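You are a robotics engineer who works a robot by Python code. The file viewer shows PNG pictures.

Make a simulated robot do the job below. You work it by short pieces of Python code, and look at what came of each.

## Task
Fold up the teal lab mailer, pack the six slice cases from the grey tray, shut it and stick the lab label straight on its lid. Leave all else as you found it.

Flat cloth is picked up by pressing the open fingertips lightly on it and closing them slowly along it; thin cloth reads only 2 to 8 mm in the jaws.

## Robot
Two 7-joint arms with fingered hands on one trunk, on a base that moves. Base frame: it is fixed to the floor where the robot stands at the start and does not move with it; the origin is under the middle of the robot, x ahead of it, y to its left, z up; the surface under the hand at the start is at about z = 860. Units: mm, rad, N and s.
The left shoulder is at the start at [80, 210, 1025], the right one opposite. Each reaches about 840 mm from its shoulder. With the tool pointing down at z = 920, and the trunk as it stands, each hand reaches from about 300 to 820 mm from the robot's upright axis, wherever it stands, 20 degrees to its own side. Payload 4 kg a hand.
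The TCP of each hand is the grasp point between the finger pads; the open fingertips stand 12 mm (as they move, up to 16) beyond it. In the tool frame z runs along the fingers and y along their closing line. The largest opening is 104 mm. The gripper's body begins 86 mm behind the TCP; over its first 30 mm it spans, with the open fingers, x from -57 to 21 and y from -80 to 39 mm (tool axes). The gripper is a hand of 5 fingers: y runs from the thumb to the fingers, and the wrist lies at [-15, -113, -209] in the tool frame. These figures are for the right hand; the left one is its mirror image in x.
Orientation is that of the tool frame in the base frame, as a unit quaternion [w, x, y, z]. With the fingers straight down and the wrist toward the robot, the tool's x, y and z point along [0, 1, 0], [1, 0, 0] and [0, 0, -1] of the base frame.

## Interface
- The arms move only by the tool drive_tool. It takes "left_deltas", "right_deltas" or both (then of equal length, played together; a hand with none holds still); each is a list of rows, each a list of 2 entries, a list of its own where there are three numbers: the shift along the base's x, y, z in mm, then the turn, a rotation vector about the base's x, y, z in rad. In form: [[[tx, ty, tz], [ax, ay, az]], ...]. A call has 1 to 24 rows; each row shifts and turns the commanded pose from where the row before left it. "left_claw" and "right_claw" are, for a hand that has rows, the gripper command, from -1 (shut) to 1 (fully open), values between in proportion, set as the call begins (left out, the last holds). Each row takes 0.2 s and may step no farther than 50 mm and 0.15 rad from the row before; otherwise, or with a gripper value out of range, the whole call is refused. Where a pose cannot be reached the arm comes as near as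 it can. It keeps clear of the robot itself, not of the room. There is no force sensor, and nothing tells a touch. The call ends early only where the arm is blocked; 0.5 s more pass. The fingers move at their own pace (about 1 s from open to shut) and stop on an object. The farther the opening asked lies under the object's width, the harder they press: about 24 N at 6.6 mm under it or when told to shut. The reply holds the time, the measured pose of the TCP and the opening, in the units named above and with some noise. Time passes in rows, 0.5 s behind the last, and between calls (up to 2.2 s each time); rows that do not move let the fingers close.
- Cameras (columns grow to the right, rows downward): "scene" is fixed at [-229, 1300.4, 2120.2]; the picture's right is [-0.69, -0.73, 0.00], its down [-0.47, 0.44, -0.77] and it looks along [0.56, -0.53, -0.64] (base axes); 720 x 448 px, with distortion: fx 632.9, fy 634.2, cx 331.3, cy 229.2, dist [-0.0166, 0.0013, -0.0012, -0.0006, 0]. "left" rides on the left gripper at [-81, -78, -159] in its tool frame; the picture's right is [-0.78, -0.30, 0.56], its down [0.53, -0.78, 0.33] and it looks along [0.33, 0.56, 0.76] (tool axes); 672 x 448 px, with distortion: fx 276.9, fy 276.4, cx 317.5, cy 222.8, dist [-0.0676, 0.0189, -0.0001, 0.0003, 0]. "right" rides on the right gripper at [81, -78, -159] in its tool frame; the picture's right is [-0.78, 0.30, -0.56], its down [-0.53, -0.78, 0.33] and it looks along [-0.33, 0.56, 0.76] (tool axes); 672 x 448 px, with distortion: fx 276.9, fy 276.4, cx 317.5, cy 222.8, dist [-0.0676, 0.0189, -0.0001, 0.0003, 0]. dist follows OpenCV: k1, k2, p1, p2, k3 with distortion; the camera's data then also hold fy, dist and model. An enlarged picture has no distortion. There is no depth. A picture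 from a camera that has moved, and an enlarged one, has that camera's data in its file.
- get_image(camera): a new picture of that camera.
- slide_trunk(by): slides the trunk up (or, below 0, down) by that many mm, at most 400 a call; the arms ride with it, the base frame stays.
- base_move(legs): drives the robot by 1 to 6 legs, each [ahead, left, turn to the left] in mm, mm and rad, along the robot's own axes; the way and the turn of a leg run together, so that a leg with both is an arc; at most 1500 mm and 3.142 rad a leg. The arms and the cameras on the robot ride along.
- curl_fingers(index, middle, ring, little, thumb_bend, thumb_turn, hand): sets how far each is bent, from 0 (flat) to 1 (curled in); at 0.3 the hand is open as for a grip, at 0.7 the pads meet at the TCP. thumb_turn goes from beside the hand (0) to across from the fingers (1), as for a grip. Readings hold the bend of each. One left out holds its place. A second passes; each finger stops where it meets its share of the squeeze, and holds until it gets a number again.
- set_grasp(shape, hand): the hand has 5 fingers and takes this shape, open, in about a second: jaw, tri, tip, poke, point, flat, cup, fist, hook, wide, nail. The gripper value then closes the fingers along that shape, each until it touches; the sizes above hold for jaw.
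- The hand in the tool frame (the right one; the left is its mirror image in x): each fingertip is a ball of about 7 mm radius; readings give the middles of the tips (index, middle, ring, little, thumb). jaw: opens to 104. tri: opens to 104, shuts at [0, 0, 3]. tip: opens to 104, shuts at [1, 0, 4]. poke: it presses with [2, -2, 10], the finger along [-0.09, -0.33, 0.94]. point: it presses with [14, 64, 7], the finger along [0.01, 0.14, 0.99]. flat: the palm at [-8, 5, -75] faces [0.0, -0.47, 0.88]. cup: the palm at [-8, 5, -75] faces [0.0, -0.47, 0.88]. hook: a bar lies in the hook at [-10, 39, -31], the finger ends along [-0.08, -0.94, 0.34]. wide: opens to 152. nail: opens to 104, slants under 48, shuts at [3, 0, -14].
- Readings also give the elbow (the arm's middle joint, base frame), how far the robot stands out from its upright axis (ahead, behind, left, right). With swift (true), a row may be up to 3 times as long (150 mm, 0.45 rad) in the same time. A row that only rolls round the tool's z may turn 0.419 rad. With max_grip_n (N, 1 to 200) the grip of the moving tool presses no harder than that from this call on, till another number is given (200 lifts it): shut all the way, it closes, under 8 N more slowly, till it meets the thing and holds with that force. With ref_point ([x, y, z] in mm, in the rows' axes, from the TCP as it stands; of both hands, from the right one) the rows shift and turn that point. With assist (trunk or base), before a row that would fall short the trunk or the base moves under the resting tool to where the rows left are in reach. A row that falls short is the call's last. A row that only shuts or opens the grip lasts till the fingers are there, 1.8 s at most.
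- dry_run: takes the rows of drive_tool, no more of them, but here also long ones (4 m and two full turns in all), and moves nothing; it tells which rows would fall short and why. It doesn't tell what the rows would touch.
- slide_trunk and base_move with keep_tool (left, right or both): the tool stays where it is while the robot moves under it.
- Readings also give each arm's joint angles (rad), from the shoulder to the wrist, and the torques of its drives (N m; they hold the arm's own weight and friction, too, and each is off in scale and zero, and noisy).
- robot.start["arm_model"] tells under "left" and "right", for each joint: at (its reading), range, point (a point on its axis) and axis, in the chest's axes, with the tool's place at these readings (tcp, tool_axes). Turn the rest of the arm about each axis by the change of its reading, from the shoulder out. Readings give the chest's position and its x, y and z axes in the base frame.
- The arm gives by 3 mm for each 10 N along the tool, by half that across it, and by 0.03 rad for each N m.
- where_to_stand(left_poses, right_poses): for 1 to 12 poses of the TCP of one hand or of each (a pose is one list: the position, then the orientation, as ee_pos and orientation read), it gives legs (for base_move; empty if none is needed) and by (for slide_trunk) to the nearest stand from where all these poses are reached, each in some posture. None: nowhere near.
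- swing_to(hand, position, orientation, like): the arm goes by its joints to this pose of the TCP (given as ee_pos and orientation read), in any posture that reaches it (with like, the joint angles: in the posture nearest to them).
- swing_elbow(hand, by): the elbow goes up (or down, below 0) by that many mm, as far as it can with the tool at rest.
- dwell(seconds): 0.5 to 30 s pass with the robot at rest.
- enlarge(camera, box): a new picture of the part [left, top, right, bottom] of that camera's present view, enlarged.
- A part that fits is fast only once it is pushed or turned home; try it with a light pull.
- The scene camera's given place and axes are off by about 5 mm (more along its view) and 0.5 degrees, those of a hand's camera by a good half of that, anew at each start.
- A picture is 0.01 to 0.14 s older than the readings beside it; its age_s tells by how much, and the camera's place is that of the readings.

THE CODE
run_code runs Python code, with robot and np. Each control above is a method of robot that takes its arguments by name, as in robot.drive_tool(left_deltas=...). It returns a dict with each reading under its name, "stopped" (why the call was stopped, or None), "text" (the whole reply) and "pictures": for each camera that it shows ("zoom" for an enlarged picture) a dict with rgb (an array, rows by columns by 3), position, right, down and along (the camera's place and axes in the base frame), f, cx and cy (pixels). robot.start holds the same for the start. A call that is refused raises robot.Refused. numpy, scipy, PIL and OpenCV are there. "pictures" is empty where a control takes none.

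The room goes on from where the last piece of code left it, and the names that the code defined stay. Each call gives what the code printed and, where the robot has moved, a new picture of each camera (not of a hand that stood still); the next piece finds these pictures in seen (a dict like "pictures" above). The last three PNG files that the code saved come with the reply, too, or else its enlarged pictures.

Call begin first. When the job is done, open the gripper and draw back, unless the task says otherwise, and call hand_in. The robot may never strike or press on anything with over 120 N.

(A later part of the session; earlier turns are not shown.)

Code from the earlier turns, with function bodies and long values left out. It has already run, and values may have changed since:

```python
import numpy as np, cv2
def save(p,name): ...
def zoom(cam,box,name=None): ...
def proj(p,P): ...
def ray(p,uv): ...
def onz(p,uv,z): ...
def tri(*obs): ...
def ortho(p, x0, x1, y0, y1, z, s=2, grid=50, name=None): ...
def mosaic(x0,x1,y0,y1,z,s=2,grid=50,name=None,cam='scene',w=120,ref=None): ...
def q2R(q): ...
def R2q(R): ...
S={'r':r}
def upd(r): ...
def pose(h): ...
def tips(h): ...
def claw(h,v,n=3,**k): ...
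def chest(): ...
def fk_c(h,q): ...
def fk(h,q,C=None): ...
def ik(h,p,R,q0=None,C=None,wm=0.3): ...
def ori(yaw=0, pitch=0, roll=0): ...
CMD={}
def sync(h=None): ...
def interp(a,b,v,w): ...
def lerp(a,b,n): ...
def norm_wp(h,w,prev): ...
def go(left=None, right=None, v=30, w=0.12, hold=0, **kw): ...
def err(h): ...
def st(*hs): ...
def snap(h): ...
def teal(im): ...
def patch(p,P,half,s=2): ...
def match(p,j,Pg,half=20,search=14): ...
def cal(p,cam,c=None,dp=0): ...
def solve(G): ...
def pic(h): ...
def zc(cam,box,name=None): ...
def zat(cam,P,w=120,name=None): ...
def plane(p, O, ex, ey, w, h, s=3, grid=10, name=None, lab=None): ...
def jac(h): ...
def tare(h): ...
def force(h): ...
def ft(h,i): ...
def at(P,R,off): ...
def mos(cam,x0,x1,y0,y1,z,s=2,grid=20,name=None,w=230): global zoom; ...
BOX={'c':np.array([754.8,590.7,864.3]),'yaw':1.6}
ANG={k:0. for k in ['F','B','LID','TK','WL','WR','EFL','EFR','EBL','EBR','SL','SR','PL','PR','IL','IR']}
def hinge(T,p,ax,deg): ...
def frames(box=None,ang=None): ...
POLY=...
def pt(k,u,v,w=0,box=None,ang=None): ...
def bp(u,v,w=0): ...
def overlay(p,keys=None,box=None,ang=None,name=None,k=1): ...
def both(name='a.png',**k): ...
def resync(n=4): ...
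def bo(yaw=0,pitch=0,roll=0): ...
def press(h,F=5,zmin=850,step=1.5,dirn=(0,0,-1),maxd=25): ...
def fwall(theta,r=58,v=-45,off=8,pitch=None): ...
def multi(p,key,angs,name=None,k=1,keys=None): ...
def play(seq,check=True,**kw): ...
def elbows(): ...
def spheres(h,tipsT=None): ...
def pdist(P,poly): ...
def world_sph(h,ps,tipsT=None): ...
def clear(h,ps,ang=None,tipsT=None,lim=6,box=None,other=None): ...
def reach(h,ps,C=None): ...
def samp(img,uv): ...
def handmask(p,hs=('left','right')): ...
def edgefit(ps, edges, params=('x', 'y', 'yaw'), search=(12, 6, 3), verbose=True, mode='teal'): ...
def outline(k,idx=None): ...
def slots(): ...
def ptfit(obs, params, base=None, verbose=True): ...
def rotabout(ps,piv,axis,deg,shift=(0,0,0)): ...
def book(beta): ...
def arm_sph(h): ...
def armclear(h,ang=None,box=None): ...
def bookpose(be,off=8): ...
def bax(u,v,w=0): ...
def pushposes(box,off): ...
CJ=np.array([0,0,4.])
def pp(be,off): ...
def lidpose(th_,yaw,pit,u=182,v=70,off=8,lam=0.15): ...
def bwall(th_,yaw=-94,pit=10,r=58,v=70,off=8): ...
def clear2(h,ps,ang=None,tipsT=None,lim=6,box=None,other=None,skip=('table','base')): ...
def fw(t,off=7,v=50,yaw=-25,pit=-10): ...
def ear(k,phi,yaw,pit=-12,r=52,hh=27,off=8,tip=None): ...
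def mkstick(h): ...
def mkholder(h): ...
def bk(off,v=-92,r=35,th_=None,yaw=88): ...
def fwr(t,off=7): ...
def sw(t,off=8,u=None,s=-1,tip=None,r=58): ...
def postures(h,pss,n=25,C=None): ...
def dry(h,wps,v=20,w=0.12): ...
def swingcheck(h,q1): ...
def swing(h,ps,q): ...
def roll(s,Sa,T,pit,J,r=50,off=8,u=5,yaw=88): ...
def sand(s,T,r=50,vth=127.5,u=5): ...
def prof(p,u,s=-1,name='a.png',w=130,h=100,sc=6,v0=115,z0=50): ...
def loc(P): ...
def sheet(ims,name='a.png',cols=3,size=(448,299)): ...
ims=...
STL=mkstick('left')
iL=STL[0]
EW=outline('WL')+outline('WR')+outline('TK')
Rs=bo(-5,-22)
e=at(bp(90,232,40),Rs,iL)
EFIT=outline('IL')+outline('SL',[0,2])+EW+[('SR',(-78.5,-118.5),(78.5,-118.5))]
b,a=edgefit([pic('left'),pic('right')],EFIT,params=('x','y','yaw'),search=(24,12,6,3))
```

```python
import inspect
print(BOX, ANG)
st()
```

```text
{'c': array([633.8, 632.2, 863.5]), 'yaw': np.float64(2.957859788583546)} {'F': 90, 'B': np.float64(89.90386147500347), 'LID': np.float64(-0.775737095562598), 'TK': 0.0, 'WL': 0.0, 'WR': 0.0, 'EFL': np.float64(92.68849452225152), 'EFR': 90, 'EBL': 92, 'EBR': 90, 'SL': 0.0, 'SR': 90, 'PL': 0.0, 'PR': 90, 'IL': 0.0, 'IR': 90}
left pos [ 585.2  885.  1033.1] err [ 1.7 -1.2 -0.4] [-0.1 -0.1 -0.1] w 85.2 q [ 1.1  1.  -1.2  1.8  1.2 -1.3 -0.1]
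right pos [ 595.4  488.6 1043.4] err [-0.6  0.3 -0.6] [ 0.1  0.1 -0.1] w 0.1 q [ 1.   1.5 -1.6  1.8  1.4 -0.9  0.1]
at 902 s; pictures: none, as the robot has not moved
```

```python
ps=pic('scene'); pl=pic('left'); pr=pic('right')
import PIL.Image as PI
PI.fromarray(ps['rgb']).resize((1440,896)).save('a_scene.png')
PI.fromarray(pl['rgb']).resize((1344,896)).save('a_left.png')
PI.fromarray(pr['rgb']).resize((1344,896)).save('a_right.png')
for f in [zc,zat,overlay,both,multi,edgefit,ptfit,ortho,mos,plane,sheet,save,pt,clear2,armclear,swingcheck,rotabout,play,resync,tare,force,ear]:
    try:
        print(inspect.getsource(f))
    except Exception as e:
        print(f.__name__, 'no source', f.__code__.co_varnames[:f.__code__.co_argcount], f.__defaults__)
```

```text
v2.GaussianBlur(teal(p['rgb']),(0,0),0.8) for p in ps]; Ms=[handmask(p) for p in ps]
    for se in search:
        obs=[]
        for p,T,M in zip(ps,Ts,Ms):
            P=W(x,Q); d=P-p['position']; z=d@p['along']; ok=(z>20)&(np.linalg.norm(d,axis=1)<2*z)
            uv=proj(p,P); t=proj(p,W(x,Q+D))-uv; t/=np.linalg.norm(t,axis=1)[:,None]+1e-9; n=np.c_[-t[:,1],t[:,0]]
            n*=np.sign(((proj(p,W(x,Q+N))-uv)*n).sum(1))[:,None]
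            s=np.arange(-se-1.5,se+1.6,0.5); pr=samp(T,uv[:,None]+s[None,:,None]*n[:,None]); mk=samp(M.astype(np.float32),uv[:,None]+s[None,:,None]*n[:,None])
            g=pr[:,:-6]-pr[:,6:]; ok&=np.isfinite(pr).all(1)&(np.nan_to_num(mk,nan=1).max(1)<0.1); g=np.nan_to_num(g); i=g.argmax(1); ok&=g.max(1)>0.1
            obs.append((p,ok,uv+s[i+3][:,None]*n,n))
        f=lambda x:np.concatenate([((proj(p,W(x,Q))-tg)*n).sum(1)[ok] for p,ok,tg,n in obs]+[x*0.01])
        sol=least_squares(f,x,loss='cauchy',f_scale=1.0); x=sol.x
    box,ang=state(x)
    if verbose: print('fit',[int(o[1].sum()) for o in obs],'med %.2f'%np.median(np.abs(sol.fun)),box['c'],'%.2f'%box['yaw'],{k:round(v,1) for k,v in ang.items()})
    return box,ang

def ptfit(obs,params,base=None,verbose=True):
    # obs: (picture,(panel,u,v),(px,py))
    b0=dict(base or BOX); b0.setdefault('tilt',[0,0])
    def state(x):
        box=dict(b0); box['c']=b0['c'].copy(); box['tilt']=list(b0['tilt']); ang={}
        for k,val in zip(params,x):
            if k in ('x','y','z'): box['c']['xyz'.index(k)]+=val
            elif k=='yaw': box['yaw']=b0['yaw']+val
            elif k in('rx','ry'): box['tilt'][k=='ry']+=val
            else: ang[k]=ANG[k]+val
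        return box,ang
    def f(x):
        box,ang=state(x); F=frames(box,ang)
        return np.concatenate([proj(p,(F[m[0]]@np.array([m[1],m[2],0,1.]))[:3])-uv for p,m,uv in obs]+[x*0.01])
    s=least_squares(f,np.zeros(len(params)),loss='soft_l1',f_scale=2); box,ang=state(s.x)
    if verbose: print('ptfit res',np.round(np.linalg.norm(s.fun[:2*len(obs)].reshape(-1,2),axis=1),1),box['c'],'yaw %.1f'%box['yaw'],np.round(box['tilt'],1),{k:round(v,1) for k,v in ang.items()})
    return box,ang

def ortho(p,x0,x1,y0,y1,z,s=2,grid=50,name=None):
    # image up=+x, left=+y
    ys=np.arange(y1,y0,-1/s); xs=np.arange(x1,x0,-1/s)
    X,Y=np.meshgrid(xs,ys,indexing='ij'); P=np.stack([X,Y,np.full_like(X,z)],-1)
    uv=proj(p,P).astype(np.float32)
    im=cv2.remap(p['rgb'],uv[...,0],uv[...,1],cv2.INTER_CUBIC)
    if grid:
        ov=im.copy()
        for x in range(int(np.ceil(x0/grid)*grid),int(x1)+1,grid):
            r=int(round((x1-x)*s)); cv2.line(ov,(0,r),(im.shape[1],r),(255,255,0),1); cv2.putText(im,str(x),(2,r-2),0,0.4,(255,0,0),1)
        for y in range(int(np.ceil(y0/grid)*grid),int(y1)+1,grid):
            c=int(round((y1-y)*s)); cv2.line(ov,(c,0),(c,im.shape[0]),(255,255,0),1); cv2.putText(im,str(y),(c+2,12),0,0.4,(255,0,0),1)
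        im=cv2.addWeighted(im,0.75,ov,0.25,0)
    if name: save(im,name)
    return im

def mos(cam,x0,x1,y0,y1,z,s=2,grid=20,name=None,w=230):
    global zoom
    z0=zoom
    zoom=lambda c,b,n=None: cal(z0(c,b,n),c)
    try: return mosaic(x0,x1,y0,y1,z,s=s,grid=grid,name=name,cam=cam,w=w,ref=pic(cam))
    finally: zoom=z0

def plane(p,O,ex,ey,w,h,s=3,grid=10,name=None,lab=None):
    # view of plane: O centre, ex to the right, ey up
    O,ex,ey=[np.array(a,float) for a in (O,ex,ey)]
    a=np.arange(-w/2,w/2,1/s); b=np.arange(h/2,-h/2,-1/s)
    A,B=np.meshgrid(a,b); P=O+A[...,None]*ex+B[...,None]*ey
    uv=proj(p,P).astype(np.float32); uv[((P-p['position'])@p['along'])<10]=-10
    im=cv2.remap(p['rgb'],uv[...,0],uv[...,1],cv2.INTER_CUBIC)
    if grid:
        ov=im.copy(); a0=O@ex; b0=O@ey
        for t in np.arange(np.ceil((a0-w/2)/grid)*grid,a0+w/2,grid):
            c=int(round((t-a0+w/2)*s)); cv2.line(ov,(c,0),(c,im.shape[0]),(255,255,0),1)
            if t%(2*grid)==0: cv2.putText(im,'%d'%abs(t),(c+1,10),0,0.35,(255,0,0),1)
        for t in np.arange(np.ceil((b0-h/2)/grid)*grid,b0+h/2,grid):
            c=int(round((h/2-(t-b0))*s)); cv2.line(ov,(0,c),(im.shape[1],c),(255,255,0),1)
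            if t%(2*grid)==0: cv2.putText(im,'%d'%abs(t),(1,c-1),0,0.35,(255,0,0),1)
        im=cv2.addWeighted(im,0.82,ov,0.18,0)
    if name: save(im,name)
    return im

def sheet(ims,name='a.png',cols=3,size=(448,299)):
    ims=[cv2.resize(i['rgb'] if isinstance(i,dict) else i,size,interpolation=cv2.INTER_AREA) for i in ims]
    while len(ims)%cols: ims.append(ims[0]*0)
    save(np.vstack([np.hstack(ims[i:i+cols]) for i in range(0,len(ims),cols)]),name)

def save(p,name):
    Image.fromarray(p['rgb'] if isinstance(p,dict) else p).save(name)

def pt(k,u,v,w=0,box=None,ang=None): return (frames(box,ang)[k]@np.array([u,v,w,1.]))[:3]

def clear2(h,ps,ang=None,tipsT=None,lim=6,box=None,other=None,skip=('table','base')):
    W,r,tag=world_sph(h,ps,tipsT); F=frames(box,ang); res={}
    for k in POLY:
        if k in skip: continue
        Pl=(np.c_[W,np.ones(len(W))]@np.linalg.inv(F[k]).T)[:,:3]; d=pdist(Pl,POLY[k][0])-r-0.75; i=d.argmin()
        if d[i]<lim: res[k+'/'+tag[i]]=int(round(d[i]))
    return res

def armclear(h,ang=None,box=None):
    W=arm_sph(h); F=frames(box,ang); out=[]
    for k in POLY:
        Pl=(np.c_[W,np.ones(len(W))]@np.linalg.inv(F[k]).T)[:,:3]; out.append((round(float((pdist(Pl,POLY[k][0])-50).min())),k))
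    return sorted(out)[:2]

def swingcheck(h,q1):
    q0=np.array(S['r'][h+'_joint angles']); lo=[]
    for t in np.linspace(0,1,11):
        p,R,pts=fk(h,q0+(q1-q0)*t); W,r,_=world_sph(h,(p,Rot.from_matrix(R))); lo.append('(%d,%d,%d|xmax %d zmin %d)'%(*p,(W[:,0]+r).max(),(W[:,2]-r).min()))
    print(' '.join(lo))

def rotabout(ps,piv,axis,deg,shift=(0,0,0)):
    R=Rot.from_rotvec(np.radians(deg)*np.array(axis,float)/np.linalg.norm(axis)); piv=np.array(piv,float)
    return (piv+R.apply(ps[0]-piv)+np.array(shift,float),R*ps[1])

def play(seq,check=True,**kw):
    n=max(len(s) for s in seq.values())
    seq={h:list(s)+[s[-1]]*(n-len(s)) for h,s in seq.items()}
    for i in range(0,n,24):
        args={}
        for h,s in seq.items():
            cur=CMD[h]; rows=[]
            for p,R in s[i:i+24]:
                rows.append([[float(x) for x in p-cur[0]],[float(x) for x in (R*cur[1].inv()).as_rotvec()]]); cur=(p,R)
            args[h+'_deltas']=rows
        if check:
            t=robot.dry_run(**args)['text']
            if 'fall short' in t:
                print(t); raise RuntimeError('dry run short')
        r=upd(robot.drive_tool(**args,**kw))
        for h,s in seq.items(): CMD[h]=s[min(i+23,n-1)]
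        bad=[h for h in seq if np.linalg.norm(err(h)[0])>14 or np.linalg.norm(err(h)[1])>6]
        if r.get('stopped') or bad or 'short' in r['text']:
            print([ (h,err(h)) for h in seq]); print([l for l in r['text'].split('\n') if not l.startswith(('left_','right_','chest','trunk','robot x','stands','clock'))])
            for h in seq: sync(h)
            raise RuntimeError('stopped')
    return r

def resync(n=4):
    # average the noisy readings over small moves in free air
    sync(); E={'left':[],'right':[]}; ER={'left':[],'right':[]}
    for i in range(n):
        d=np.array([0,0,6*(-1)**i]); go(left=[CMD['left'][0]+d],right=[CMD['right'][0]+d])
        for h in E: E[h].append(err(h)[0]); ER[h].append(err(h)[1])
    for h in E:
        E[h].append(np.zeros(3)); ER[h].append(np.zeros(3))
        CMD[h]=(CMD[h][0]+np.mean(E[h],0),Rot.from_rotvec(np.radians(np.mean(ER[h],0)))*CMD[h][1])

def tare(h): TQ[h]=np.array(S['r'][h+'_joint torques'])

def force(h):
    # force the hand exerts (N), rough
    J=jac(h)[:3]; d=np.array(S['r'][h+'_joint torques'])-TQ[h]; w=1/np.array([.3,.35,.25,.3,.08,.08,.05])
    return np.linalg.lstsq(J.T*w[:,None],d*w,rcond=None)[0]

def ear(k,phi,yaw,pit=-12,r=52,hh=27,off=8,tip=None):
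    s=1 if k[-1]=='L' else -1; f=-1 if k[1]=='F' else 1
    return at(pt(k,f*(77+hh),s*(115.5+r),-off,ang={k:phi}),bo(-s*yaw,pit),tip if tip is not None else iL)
at 902 s; pictures: a_scene.png, a_left.png, a_right.png
```

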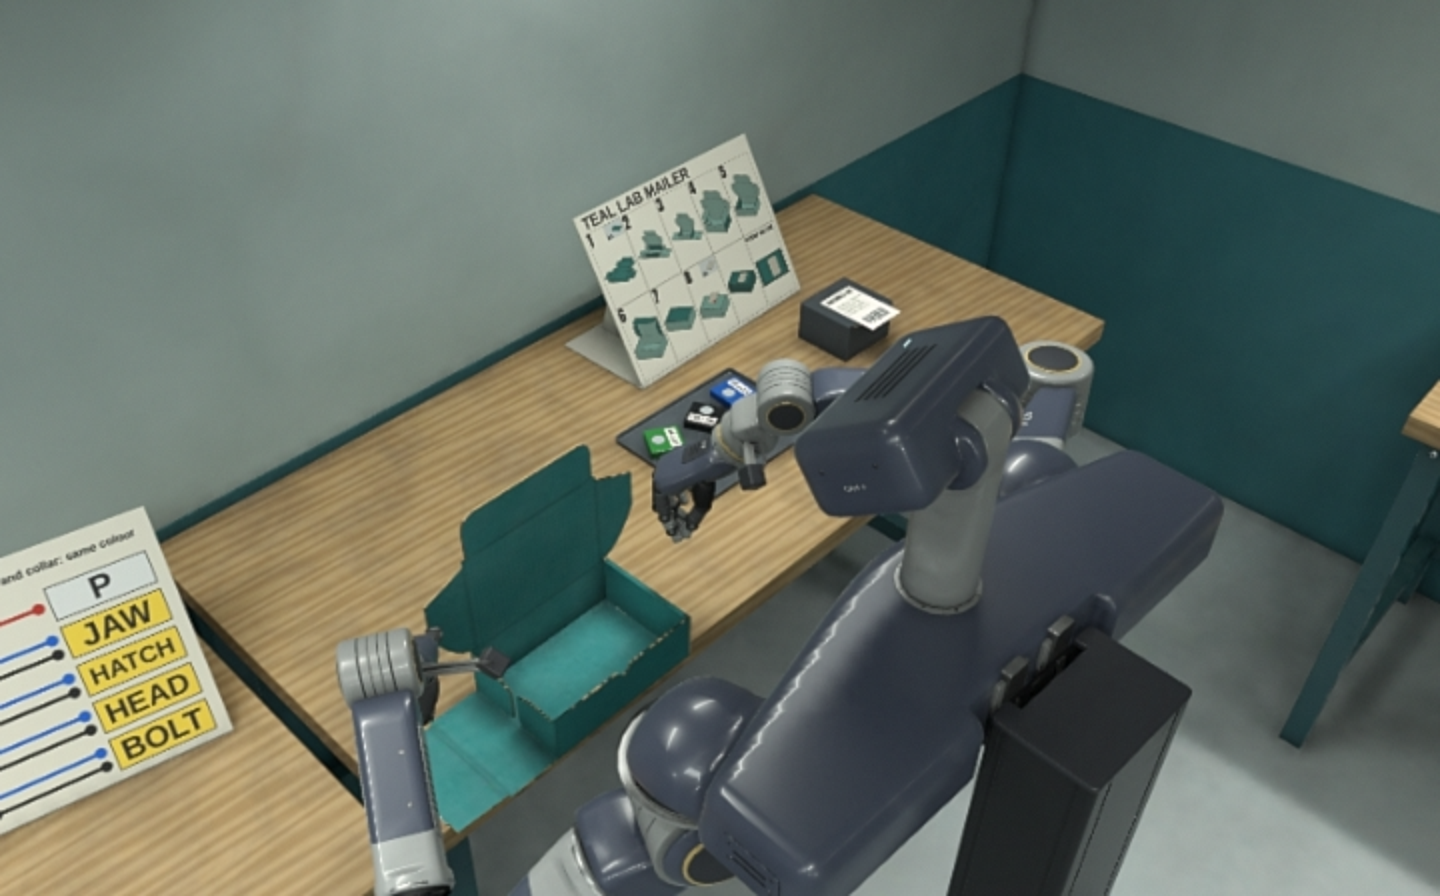

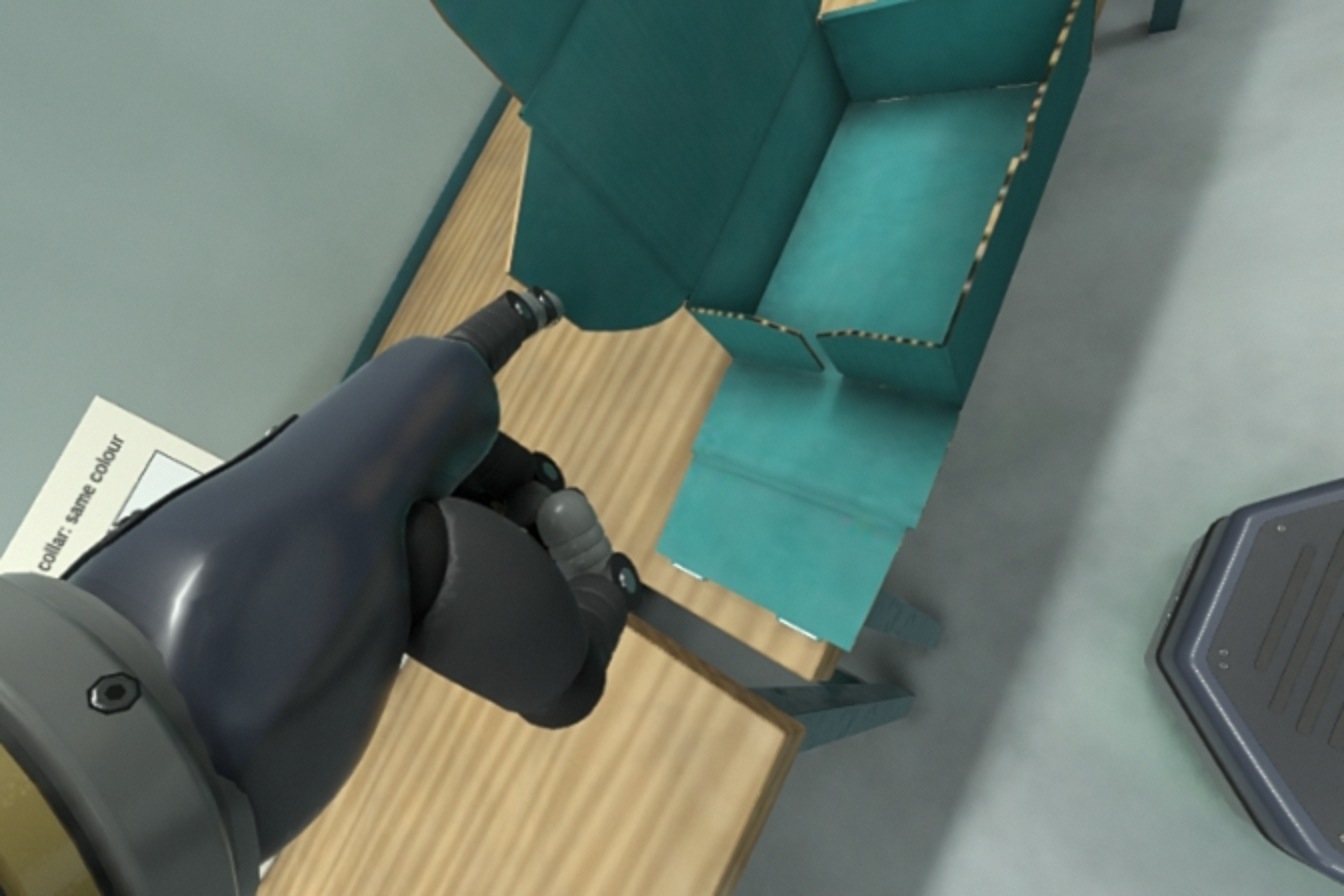

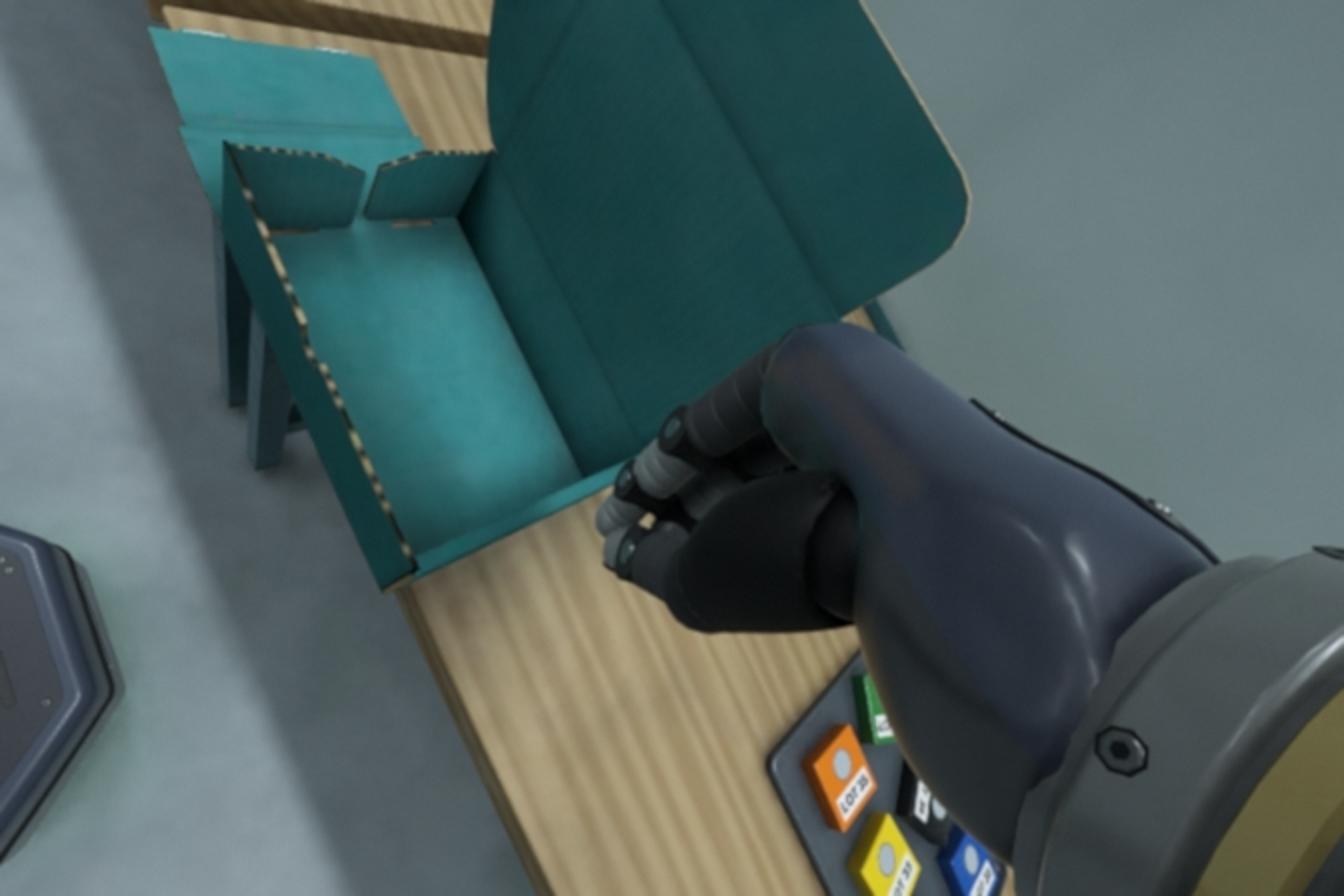

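```python
print(POLY['IL'],POLY['SL'])
Rs=bo(-5,-22)
print(tips('left')[0], np.array(S['r']['left_fingertips']))
a0=at(bp(100,232,60),Rs,iL); a1=at(bp(100,232,12),Rs,iL)
print(a0[0],a1[0]); dry('left',[a0,a1])
for p_ in (a0,a1,at(bp(70,232,3),Rs,iL)): print(clear2('left',p_,tipsT=STL,lim=15))
W,r,tag=world_sph('left',a1,STL); i=np.argsort(W[:,2]-r)[:4]; print([(tag[k],W[k].round(),r[k]) for k in i])
```

```text
[[(-74.5, 197), (-71.3, 266), (-55, 266), (-53, 268.5), (-28, 268.5), (-26, 266), (26, 266), (28, 268.5), (53, 268.5), (55, 266), (71.3, 266), (74.5, 197)]] [[(-78.5, 118.5), (-78.5, 190.5), (78.5, 190.5), (78.5, 118.5)]]
[ 656.8  818.9 1057. ] [[-11.   96.9 -23.7]
 [ 10.1  -6.6 -57. ]
 [ 24.3  -9.9 -62.8]
 [ 37.1 -10.4 -67.7]
 [ -7.   -3.1 -40.4]]
[627.1 884.2 938.4] [627.1 884.2 890.4]
every row is in reach
{}
{}
{'IL/idxT': -5}
[('idxT', array([722., 869., 876.]), np.float64(7.0)), ('idx3', array([718., 870., 884.]), np.float64(7.0)), ('idx2', array([714., 870., 892.]), np.float64(7.5)), ('idx3', array([714., 870., 892.]), np.float64(7.5))]
at 902 s; pictures: scene
```

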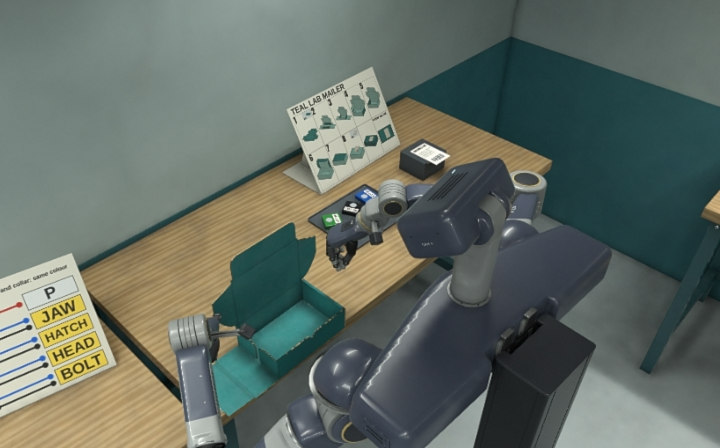

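```python
go(left=[at(bp(90,232,150),Rs,iL),at(bp(90,232,40),Rs,iL)],v=25)
go(left=[at(bp(90,232,10),Rs,iL)],v=8)
print(tips('left')[0]); tare('left')
for w_ in (7,5,3):
    go(left=[at(bp(90,232,w_),Rs,iL)],v=5); print(w_,tips('left')[0],np.array(S['r']['left_fingertips'])[0],force('left'))
zat('left',bp(75,232,0),160,'a.png')
```

```text
[714.4 870.7 872.7]
7 [715.6 869.8 870.4] [-11.   96.9 -23.7] [-0.3 -0.1 -0.7]
5 [715.3 869.4 867.3] [-11.   96.9 -23.7] [-0.2  0.1  0.2]
3 [715.7 870.2 866.5] [-11.   96.9 -23.7] [ 0.2 -0.4 -1.6]
at 908 s; pictures: scene, left, a.png
```

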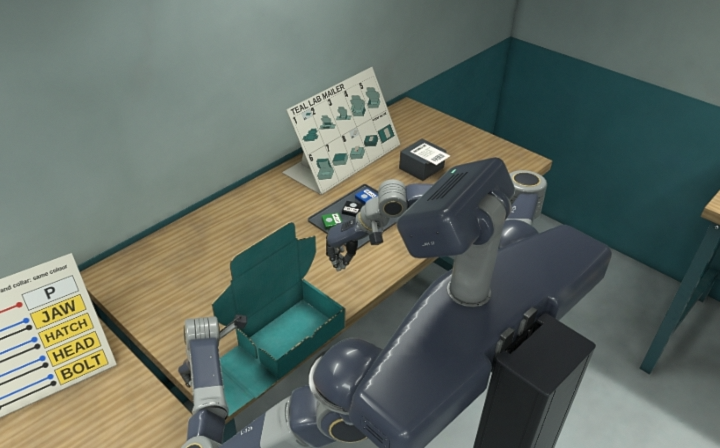

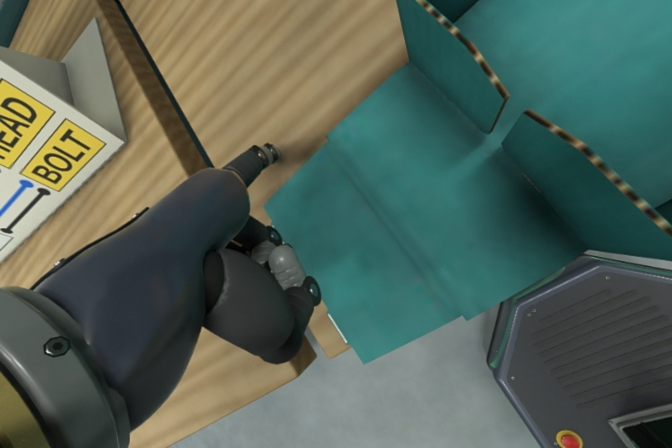

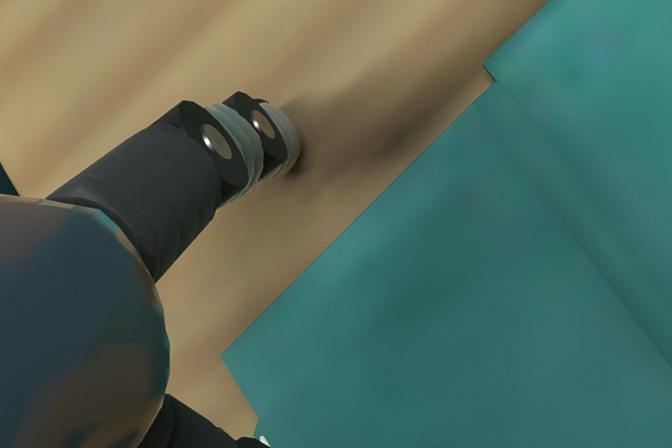

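```python
go(left=[at(bp(90,232,2),Rs,iL),at(bp(61,232,2),Rs,iL)],v=4,hold=1)
print(tips('left')[0])
go(left=[at(bp(68,232,4),Rs,iL),at(bp(68,232,60),Rs,iL)],v=10)
go(left=[at(bp(60,215,170),bo(-28,0),iL)],v=25,hold=1)
pl=pic('left'); pr=pic('right')
E=[('SL',(-78.5,190.5),(-78.5,118.5)),('SL',(78.5,118.5),(78.5,190.5))]+outline('IL')
b,a=edgefit([pl,pr,pic('scene')],E,search=(25,12,6,3))
save(np.hstack([overlay(pl,box=b),overlay(pr,box=b)]),'a.png')
```

```text
[687.7 865.7 867.2]
fit [92, 82, 35] med 0.50 [628.2 633.  863.5] 4.44 {}
at 914 s; pictures: scene, left, a.png
```

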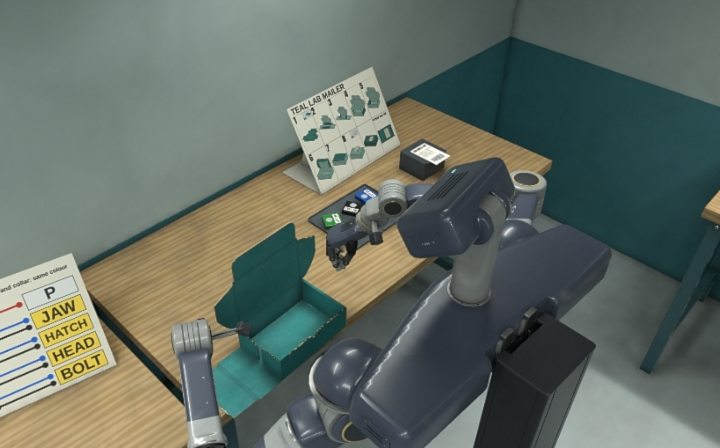

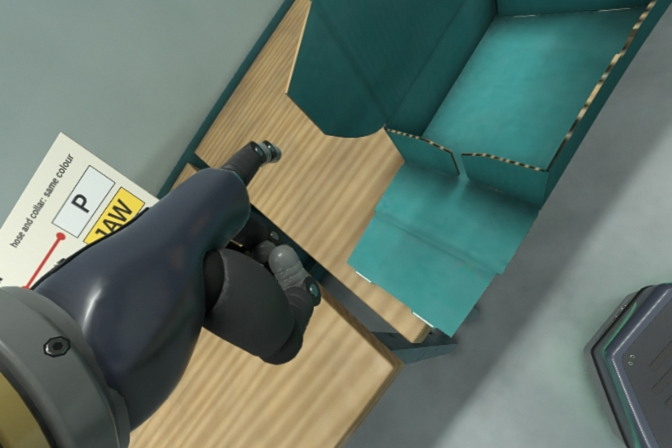

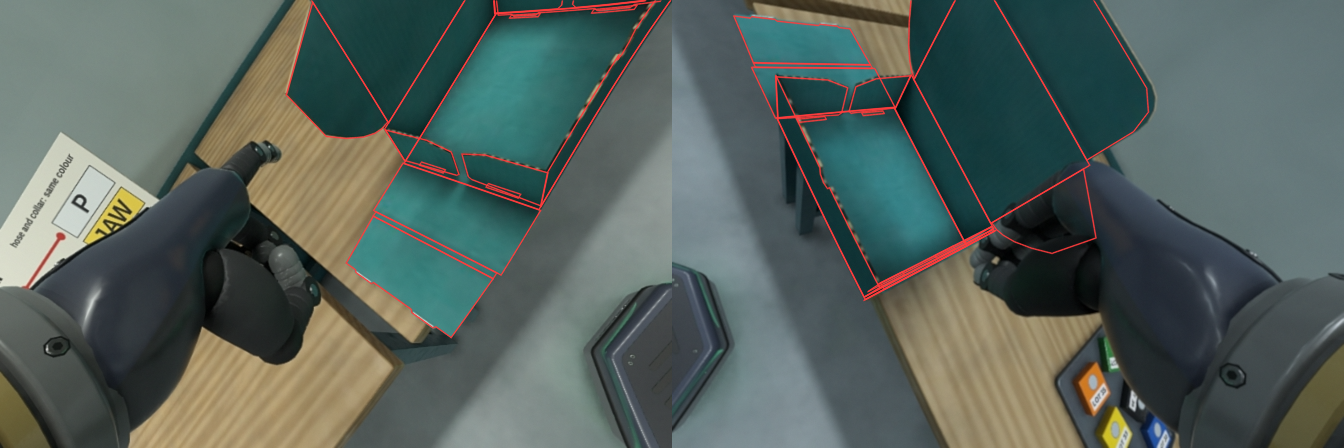

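```python
BOX.update(b)
hr=at(bp(-8,-25,7.5),bo(75,0),CJ)
up=lambda ps,d:(ps[0]+np.array([0,0,d]),ps[1])
dry('right',[up(hr,160),up(hr,10),hr]); print(clear2('right',hr,lim=15))
pss=[sw(0,off=18,u=-112,s=1),sw(0,off=18,u=-65,s=1)]+[sw(t,off=o,s=1) for t,o in ((0,10),(15,10),(30,8),(50,8),(70,8),(91,7))]
for p_ in pss: print(p_[0])
dry('left',[up(pss[0],250),up(pss[0],100)]+pss)
out=postures('left',pss)
```

```text
every row is in reach
{}
[424.5 822.5 793. ]
[471.4 826.1 793. ]
[473.4 826.3 801. ]
[480.  832.2 818.4]
[485.2 833.  837.3]
[486.5 827.1 857.5]
[484.2 812.2 877.5]
[483.1 791.8 891.7]
left hand would fall short: row 1, 2, 3, 4, 5, 6 (row 1: the arm would meet the robot's body; short by 48.0 mm and 0.105 rad; another posture of the arm reaches the last pose; with assist the robot looks for a place from which the rows are in reach)
0.44 [-0.12, -0.71, 0.0, 1.83, 0.05, -0.13, -0.05] elbow [ -27.3  895.4 1061.9] -> [ 83.2 903.1 994.7]
0.44 [-0.03, -0.71, -0.02, 1.83, 0.41, -0.14, -0.46] elbow [ -28.9  877.6 1062. ] -> [ 83.2 903.1 994.7]
0.44 [0.08, -0.71, -0.05, 1.83, 0.74, -0.19, -0.85] elbow [ -29.1  853.8 1062.6] -> [ 83.2 903.1 994.7]
at 914 s; pictures: scene
```

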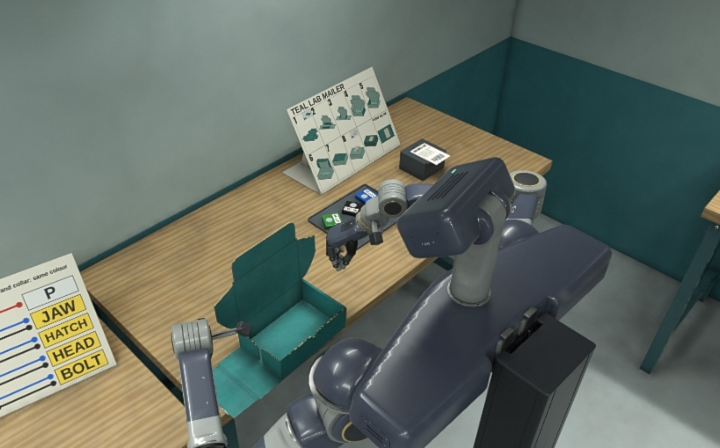

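```python
p1=(np.array([500,920,1000.]),bo(-15,10))
dry('left',[p1])
go(left=[p1],v=25)
st()
tgt=(pss[0][0]+np.array([0,30,70]),pss[0][1])
out=postures('left',[tgt]+pss)
q=out[0][1][0]; swingcheck('left',q)
```

```text
every row is in reach
left pos [501.9 920.6 998.9] err [ 1.9  0.6 -1.1] [-0.1 -0.1  0.2] w 84.9 q [ 1.9  0.7 -1.7  2.3  0.7 -1.2  0.1]
right pos [ 596.3  486.8 1043.1] err [ 0.3 -1.5 -0.9] [ 0.1  0.1 -0.1] w 0.1 q [ 1.   1.5 -1.6  1.8  1.4 -0.9  0.1]
0.39 [0.27, -0.77, 0.01, 2.09, 0.78, -0.49, -0.93] elbow [ -35.2  811.7 1074.3] -> [ 83.3 902.7 994.3]
(499,918,1000|xmax 593 zmin 1024) (545,882,1047|xmax 626 zmin 1063) (575,853,1088|xmax 643 zmin 1097) (593,833,1116|xmax 651 zmin 1118) (602,821,1126|xmax 654 zmin 1122) (603,814,1115|xmax 654 zmin 1108) (596,811,1084|xmax 649 zmin 1079) (576,809,1036|xmax 636 zmin 1036) (540,811,977|xmax 609 zmin 983) (489,824,916|xmax 567 zmin 928) (424,852,862|xmax 510 zmin 880)
at 915 s; pictures: scene, left
```

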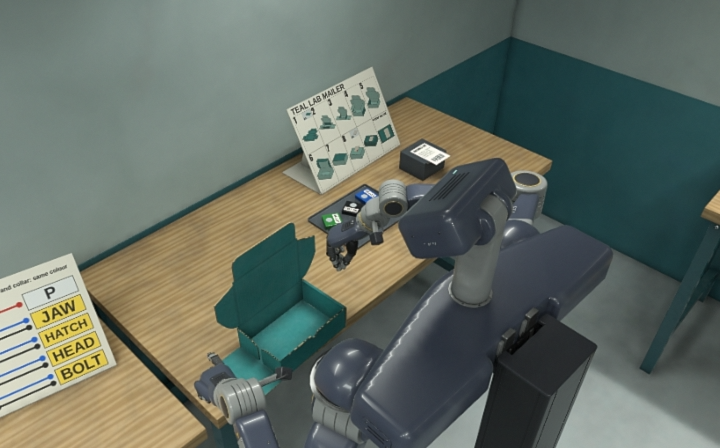

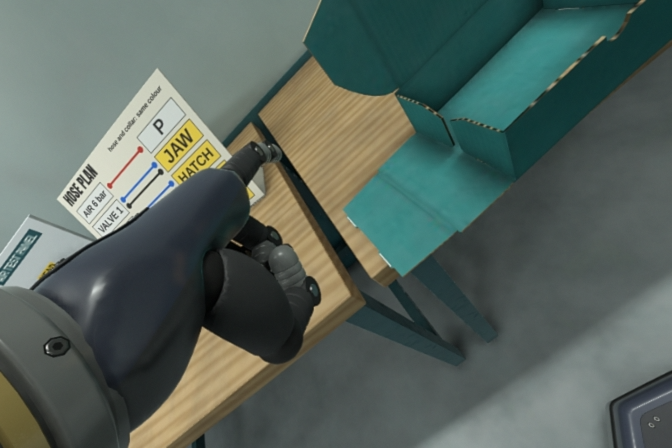

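```python
swing('left',tgt,q)
dry('left',pss)
dry('right',[up(hr,160),up(hr,10),hr])
go(right=[up(hr,170)],v=25); go(right=[up(hr,12)],v=20); go(right=[up(hr,4)],v=5)
press('right',10,step=2)
both('a.png')
```

```text
left pos [424.4 851.6 863.2] err [-0.1 -0.9  0.2] [ 0.  -0.1 -0.2] w 84.9 q [ 0.2 -0.8  0.   2.1  0.8 -0.5 -0.9]
elbows [-38.6, 818.9, 1077.3] [314.4, 182.7, 1255.4]
every row is in reach
every row is in reach
right press 10 cmd [622.2 607.4 869. ] F [  1.    1.6 -13.6] tips z [871.7 872.2 874.1 887.2 872.6]
at 926 s; pictures: scene, right, left, a.png
```

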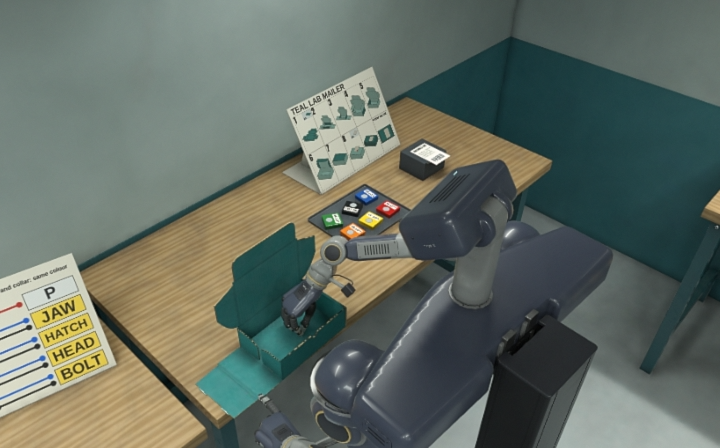

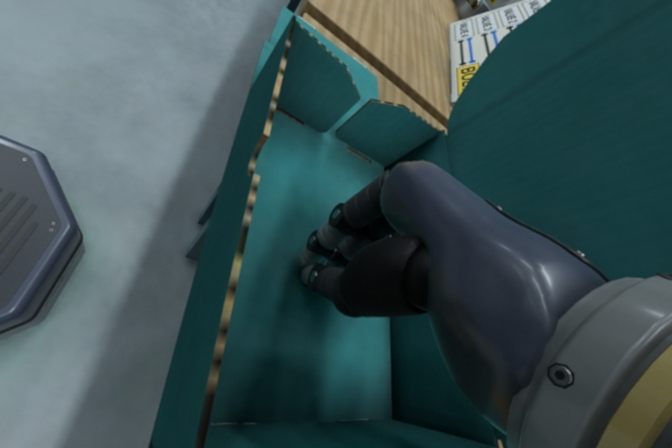

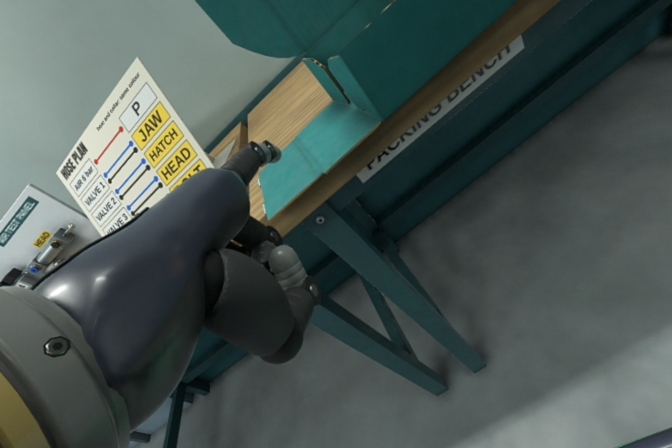

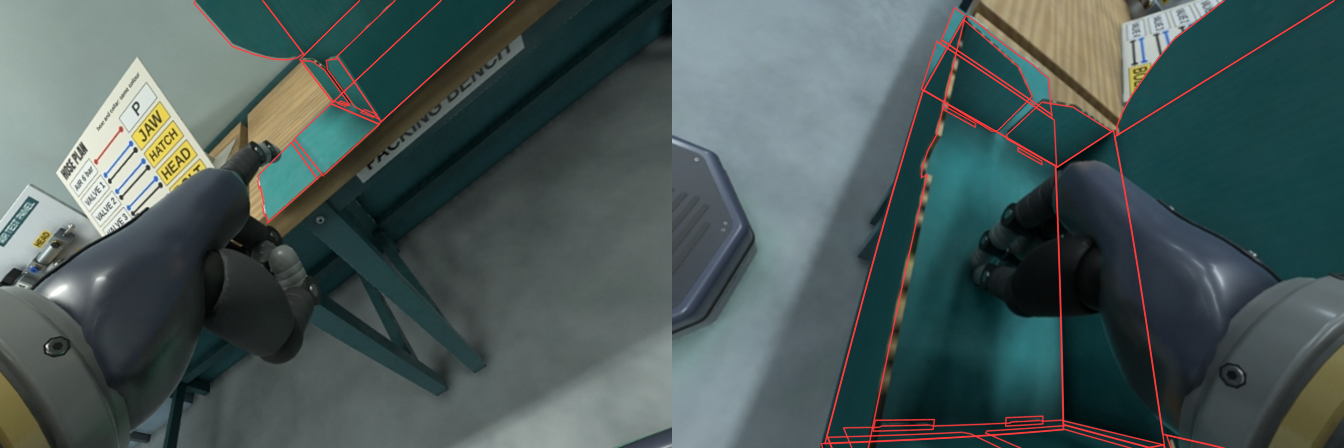

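```python
go(left=[pss[0]],v=15); print(tips('left')[0])
go(left=[pss[1]],v=8,hold=1); print(tips('left')[0])
p0=pic('left')
go(left=[sw(0,off=10,s=1,u=-65),sw(8,off=10,s=1,u=-63),sw(16,off=10,s=1)],v=5,hold=1); print(tips('left')[0],np.array(S['r']['left_fingertips'])[0])
save(np.hstack([overlay(p0,keys=['SL','IL']),overlay(pic('left'),keys=['SL','IL'],ang={'SL':14})]),'a.png')
```

```text
[503.3 800.2 851.1]
[550.1 805.8 846.2]
[563.1 804.7 882.1] [-11.2 102.6 -31.4]
at 932 s; pictures: scene, left, a.png
```

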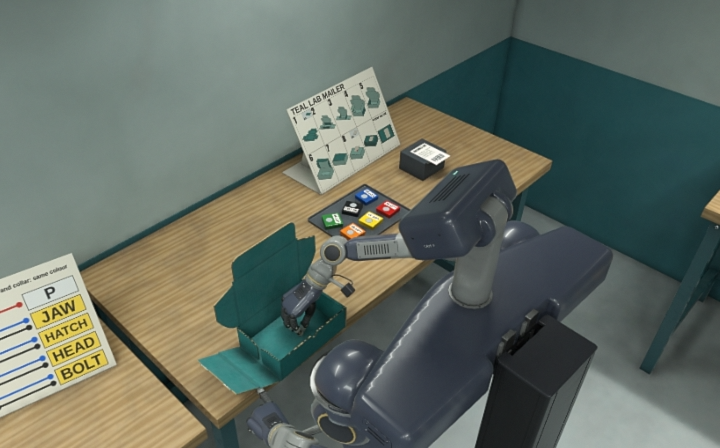

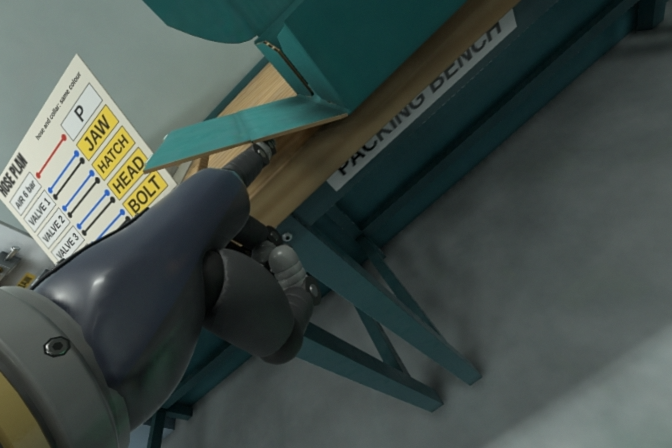

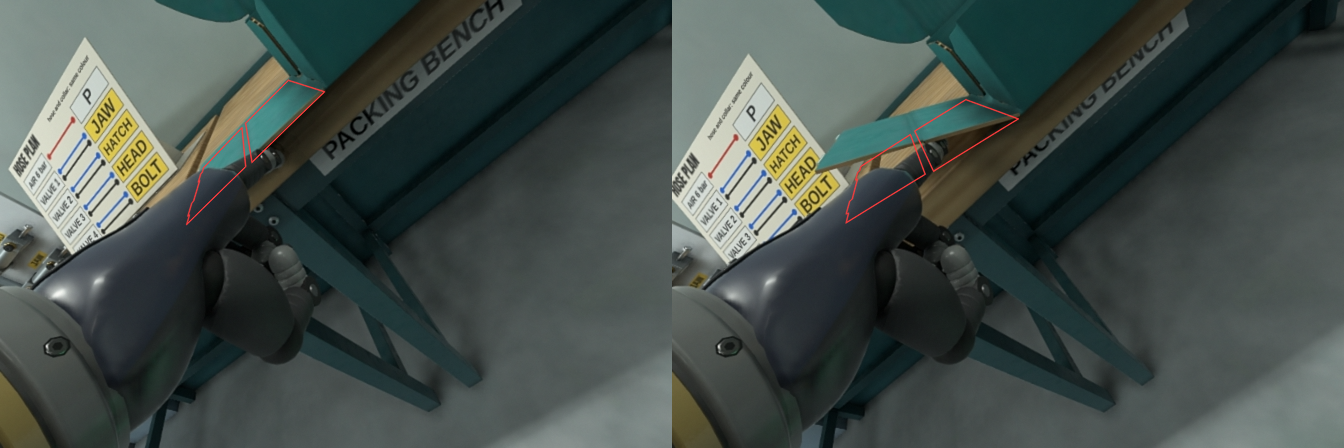

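```python
upd(robot.dwell(seconds=0.5)); print(S['r']['left_bend'],S['r']['left_fingertips'],err('left'),force('left'))
print(S['r']['right_fingertips'],err('right'))
zat('left',tips('left')[0],200,'a.png')
p=pic('scene'); q_=zat('scene',bp(-40,170,20),130); save(multi(q_,'SL',[20,30,40],keys=['SL','IL']),'b.png')
```

```text
[0.0, 1.0, 1.0, 1.0, 1.0, 1.0] [[-11.8, 99.3, -28.7], [10.1, -6.6, -57.0], [24.3, -9.9, -62.8], [37.1, -10.4, -67.7], [-7.0, -3.1, -40.4]] (array([-0.4,  2. ,  0.9]), array([ 0. , -0.2,  0.2])) [-17.9  -3.   17.7]
[[7.5, 6.7, 3.5], [-10.7, 3.2, 2.9], [-28.0, 3.3, 1.1], [-42.5, 5.0, -12.0], [0.4, -2.6, 2.5]] (array([ 0.1, -0.4,  6.1]), array([ 0.6, -0.2,  0. ]))
at 932 s; pictures: scene, a.png, b.png
```

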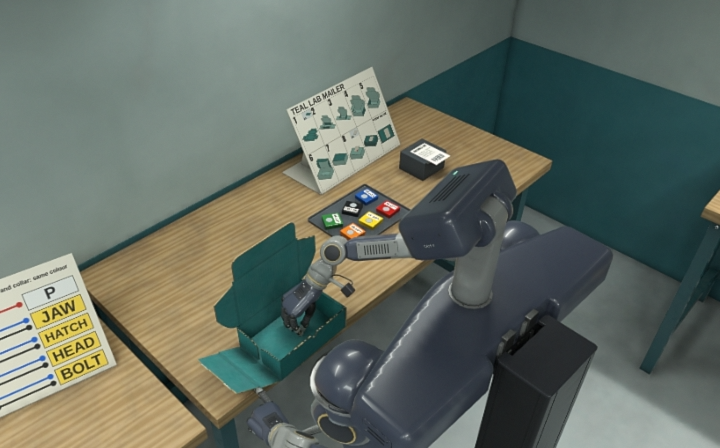

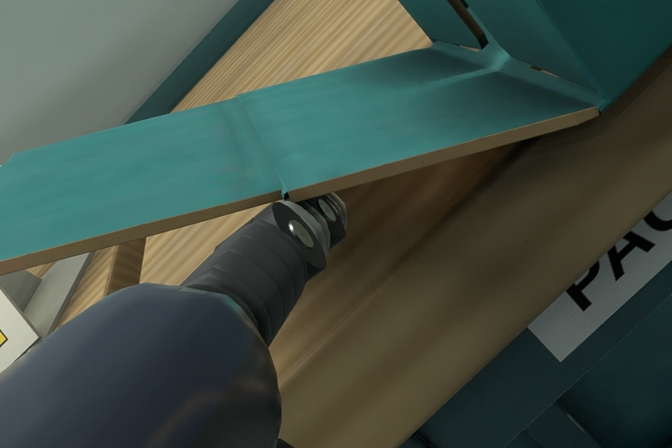

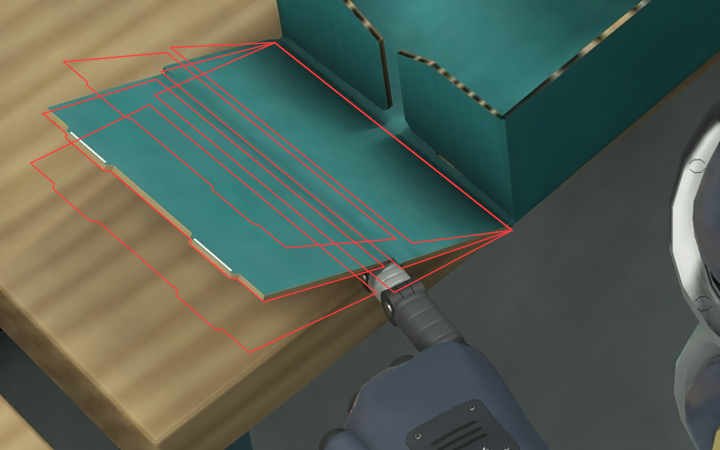

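```python
ims=[]
for ts in ([(25,12),(35,12),(45,11)],[(55,10),(65,9),(75,8)],[(83,7.5),(88,7)]):
    go(left=[sw(t,off=o,s=1) for t,o in ts],v=6,hold=1)
    print(ts[-1],loc(tips('left')[0]),S['r']['left_fingertips'][0])
    q_=zat('scene',bp(0,130,60),150); ims.append(overlay(q_,keys=['SL','IL','base'],ang={'SL':ts[-1][0]}))
sheet(ims,'a.png',cols=3,size=(600,373))
```

```text
(45, 11) [-50.8 172.5  31.3] [-7.4, 93.4, -21.6]
(75, 8) [-45.9 146.5  60.7] [-6.8, 99.5, -27.8]
(88, 7) [-47.6 124.3  68. ] [-15.5, 100.5, -30.4]
at 939 s; pictures: scene, left, a.png
```

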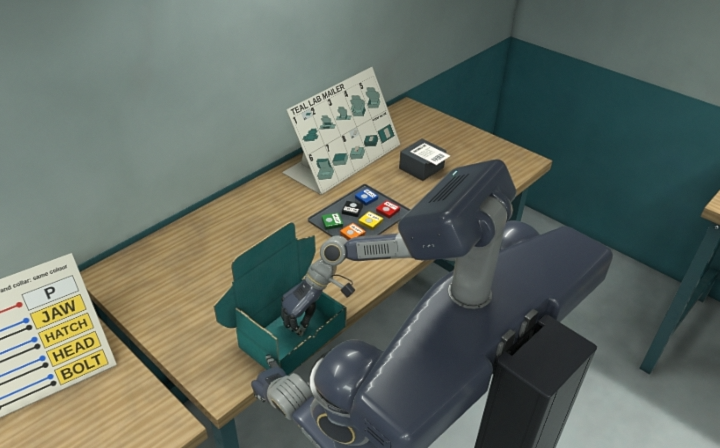

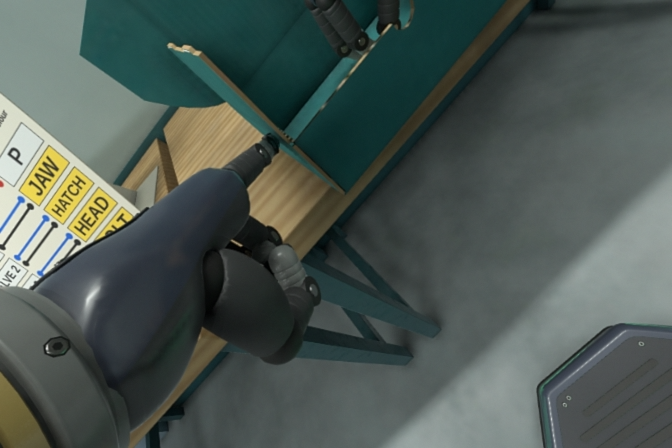

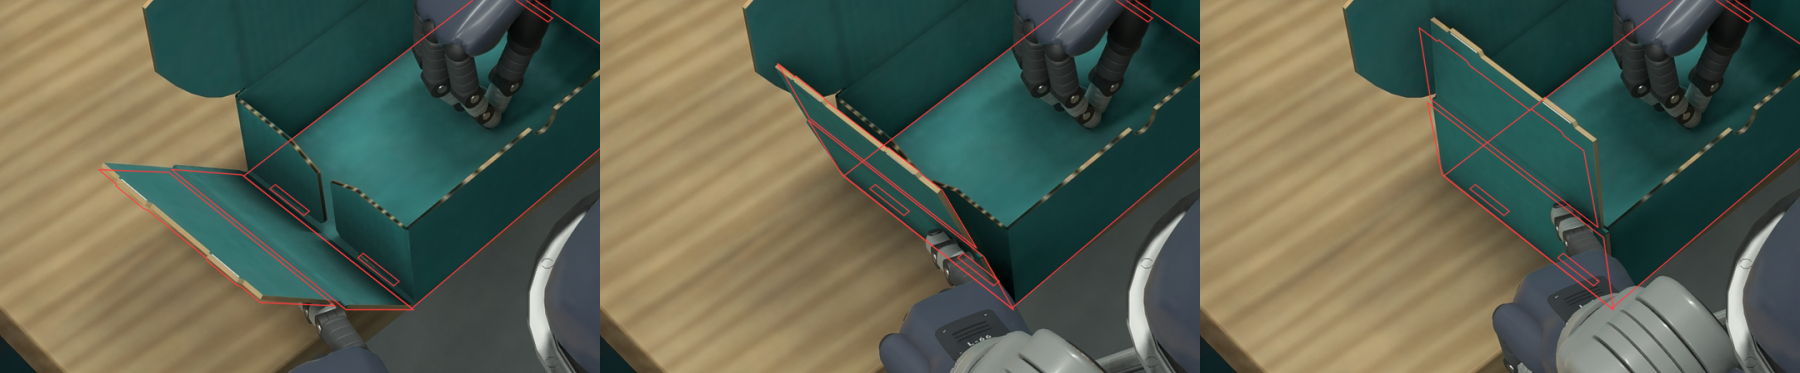

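```python
for i in range(3):
    upd(robot.dwell(seconds=2.2)); print(S['r']['left_fingertips'][0])
go(left=[sw(80,off=9,s=1),sw(65,off=14,s=1),sw(55,off=25,s=1)],v=6,hold=2)
q_=zat('scene',bp(0,130,60),150); pl=pic('left'); pr=pic('right')
save(np.hstack([multi(cv:=dict(q_),'SL',[60,70,80],keys=['SL','IL']),cv2.resize(multi(pl,'SL',[60,70,80],keys=['SL','IL']),(672,q_['rgb'].shape[0]))]),'a.png')
```

```text
[-12.3, 93.7, -20.7]
[-10.9, 94.7, -23.6]
[-6.8, 99.1, -27.9]
at 949 s; pictures: scene, left, a.png
```

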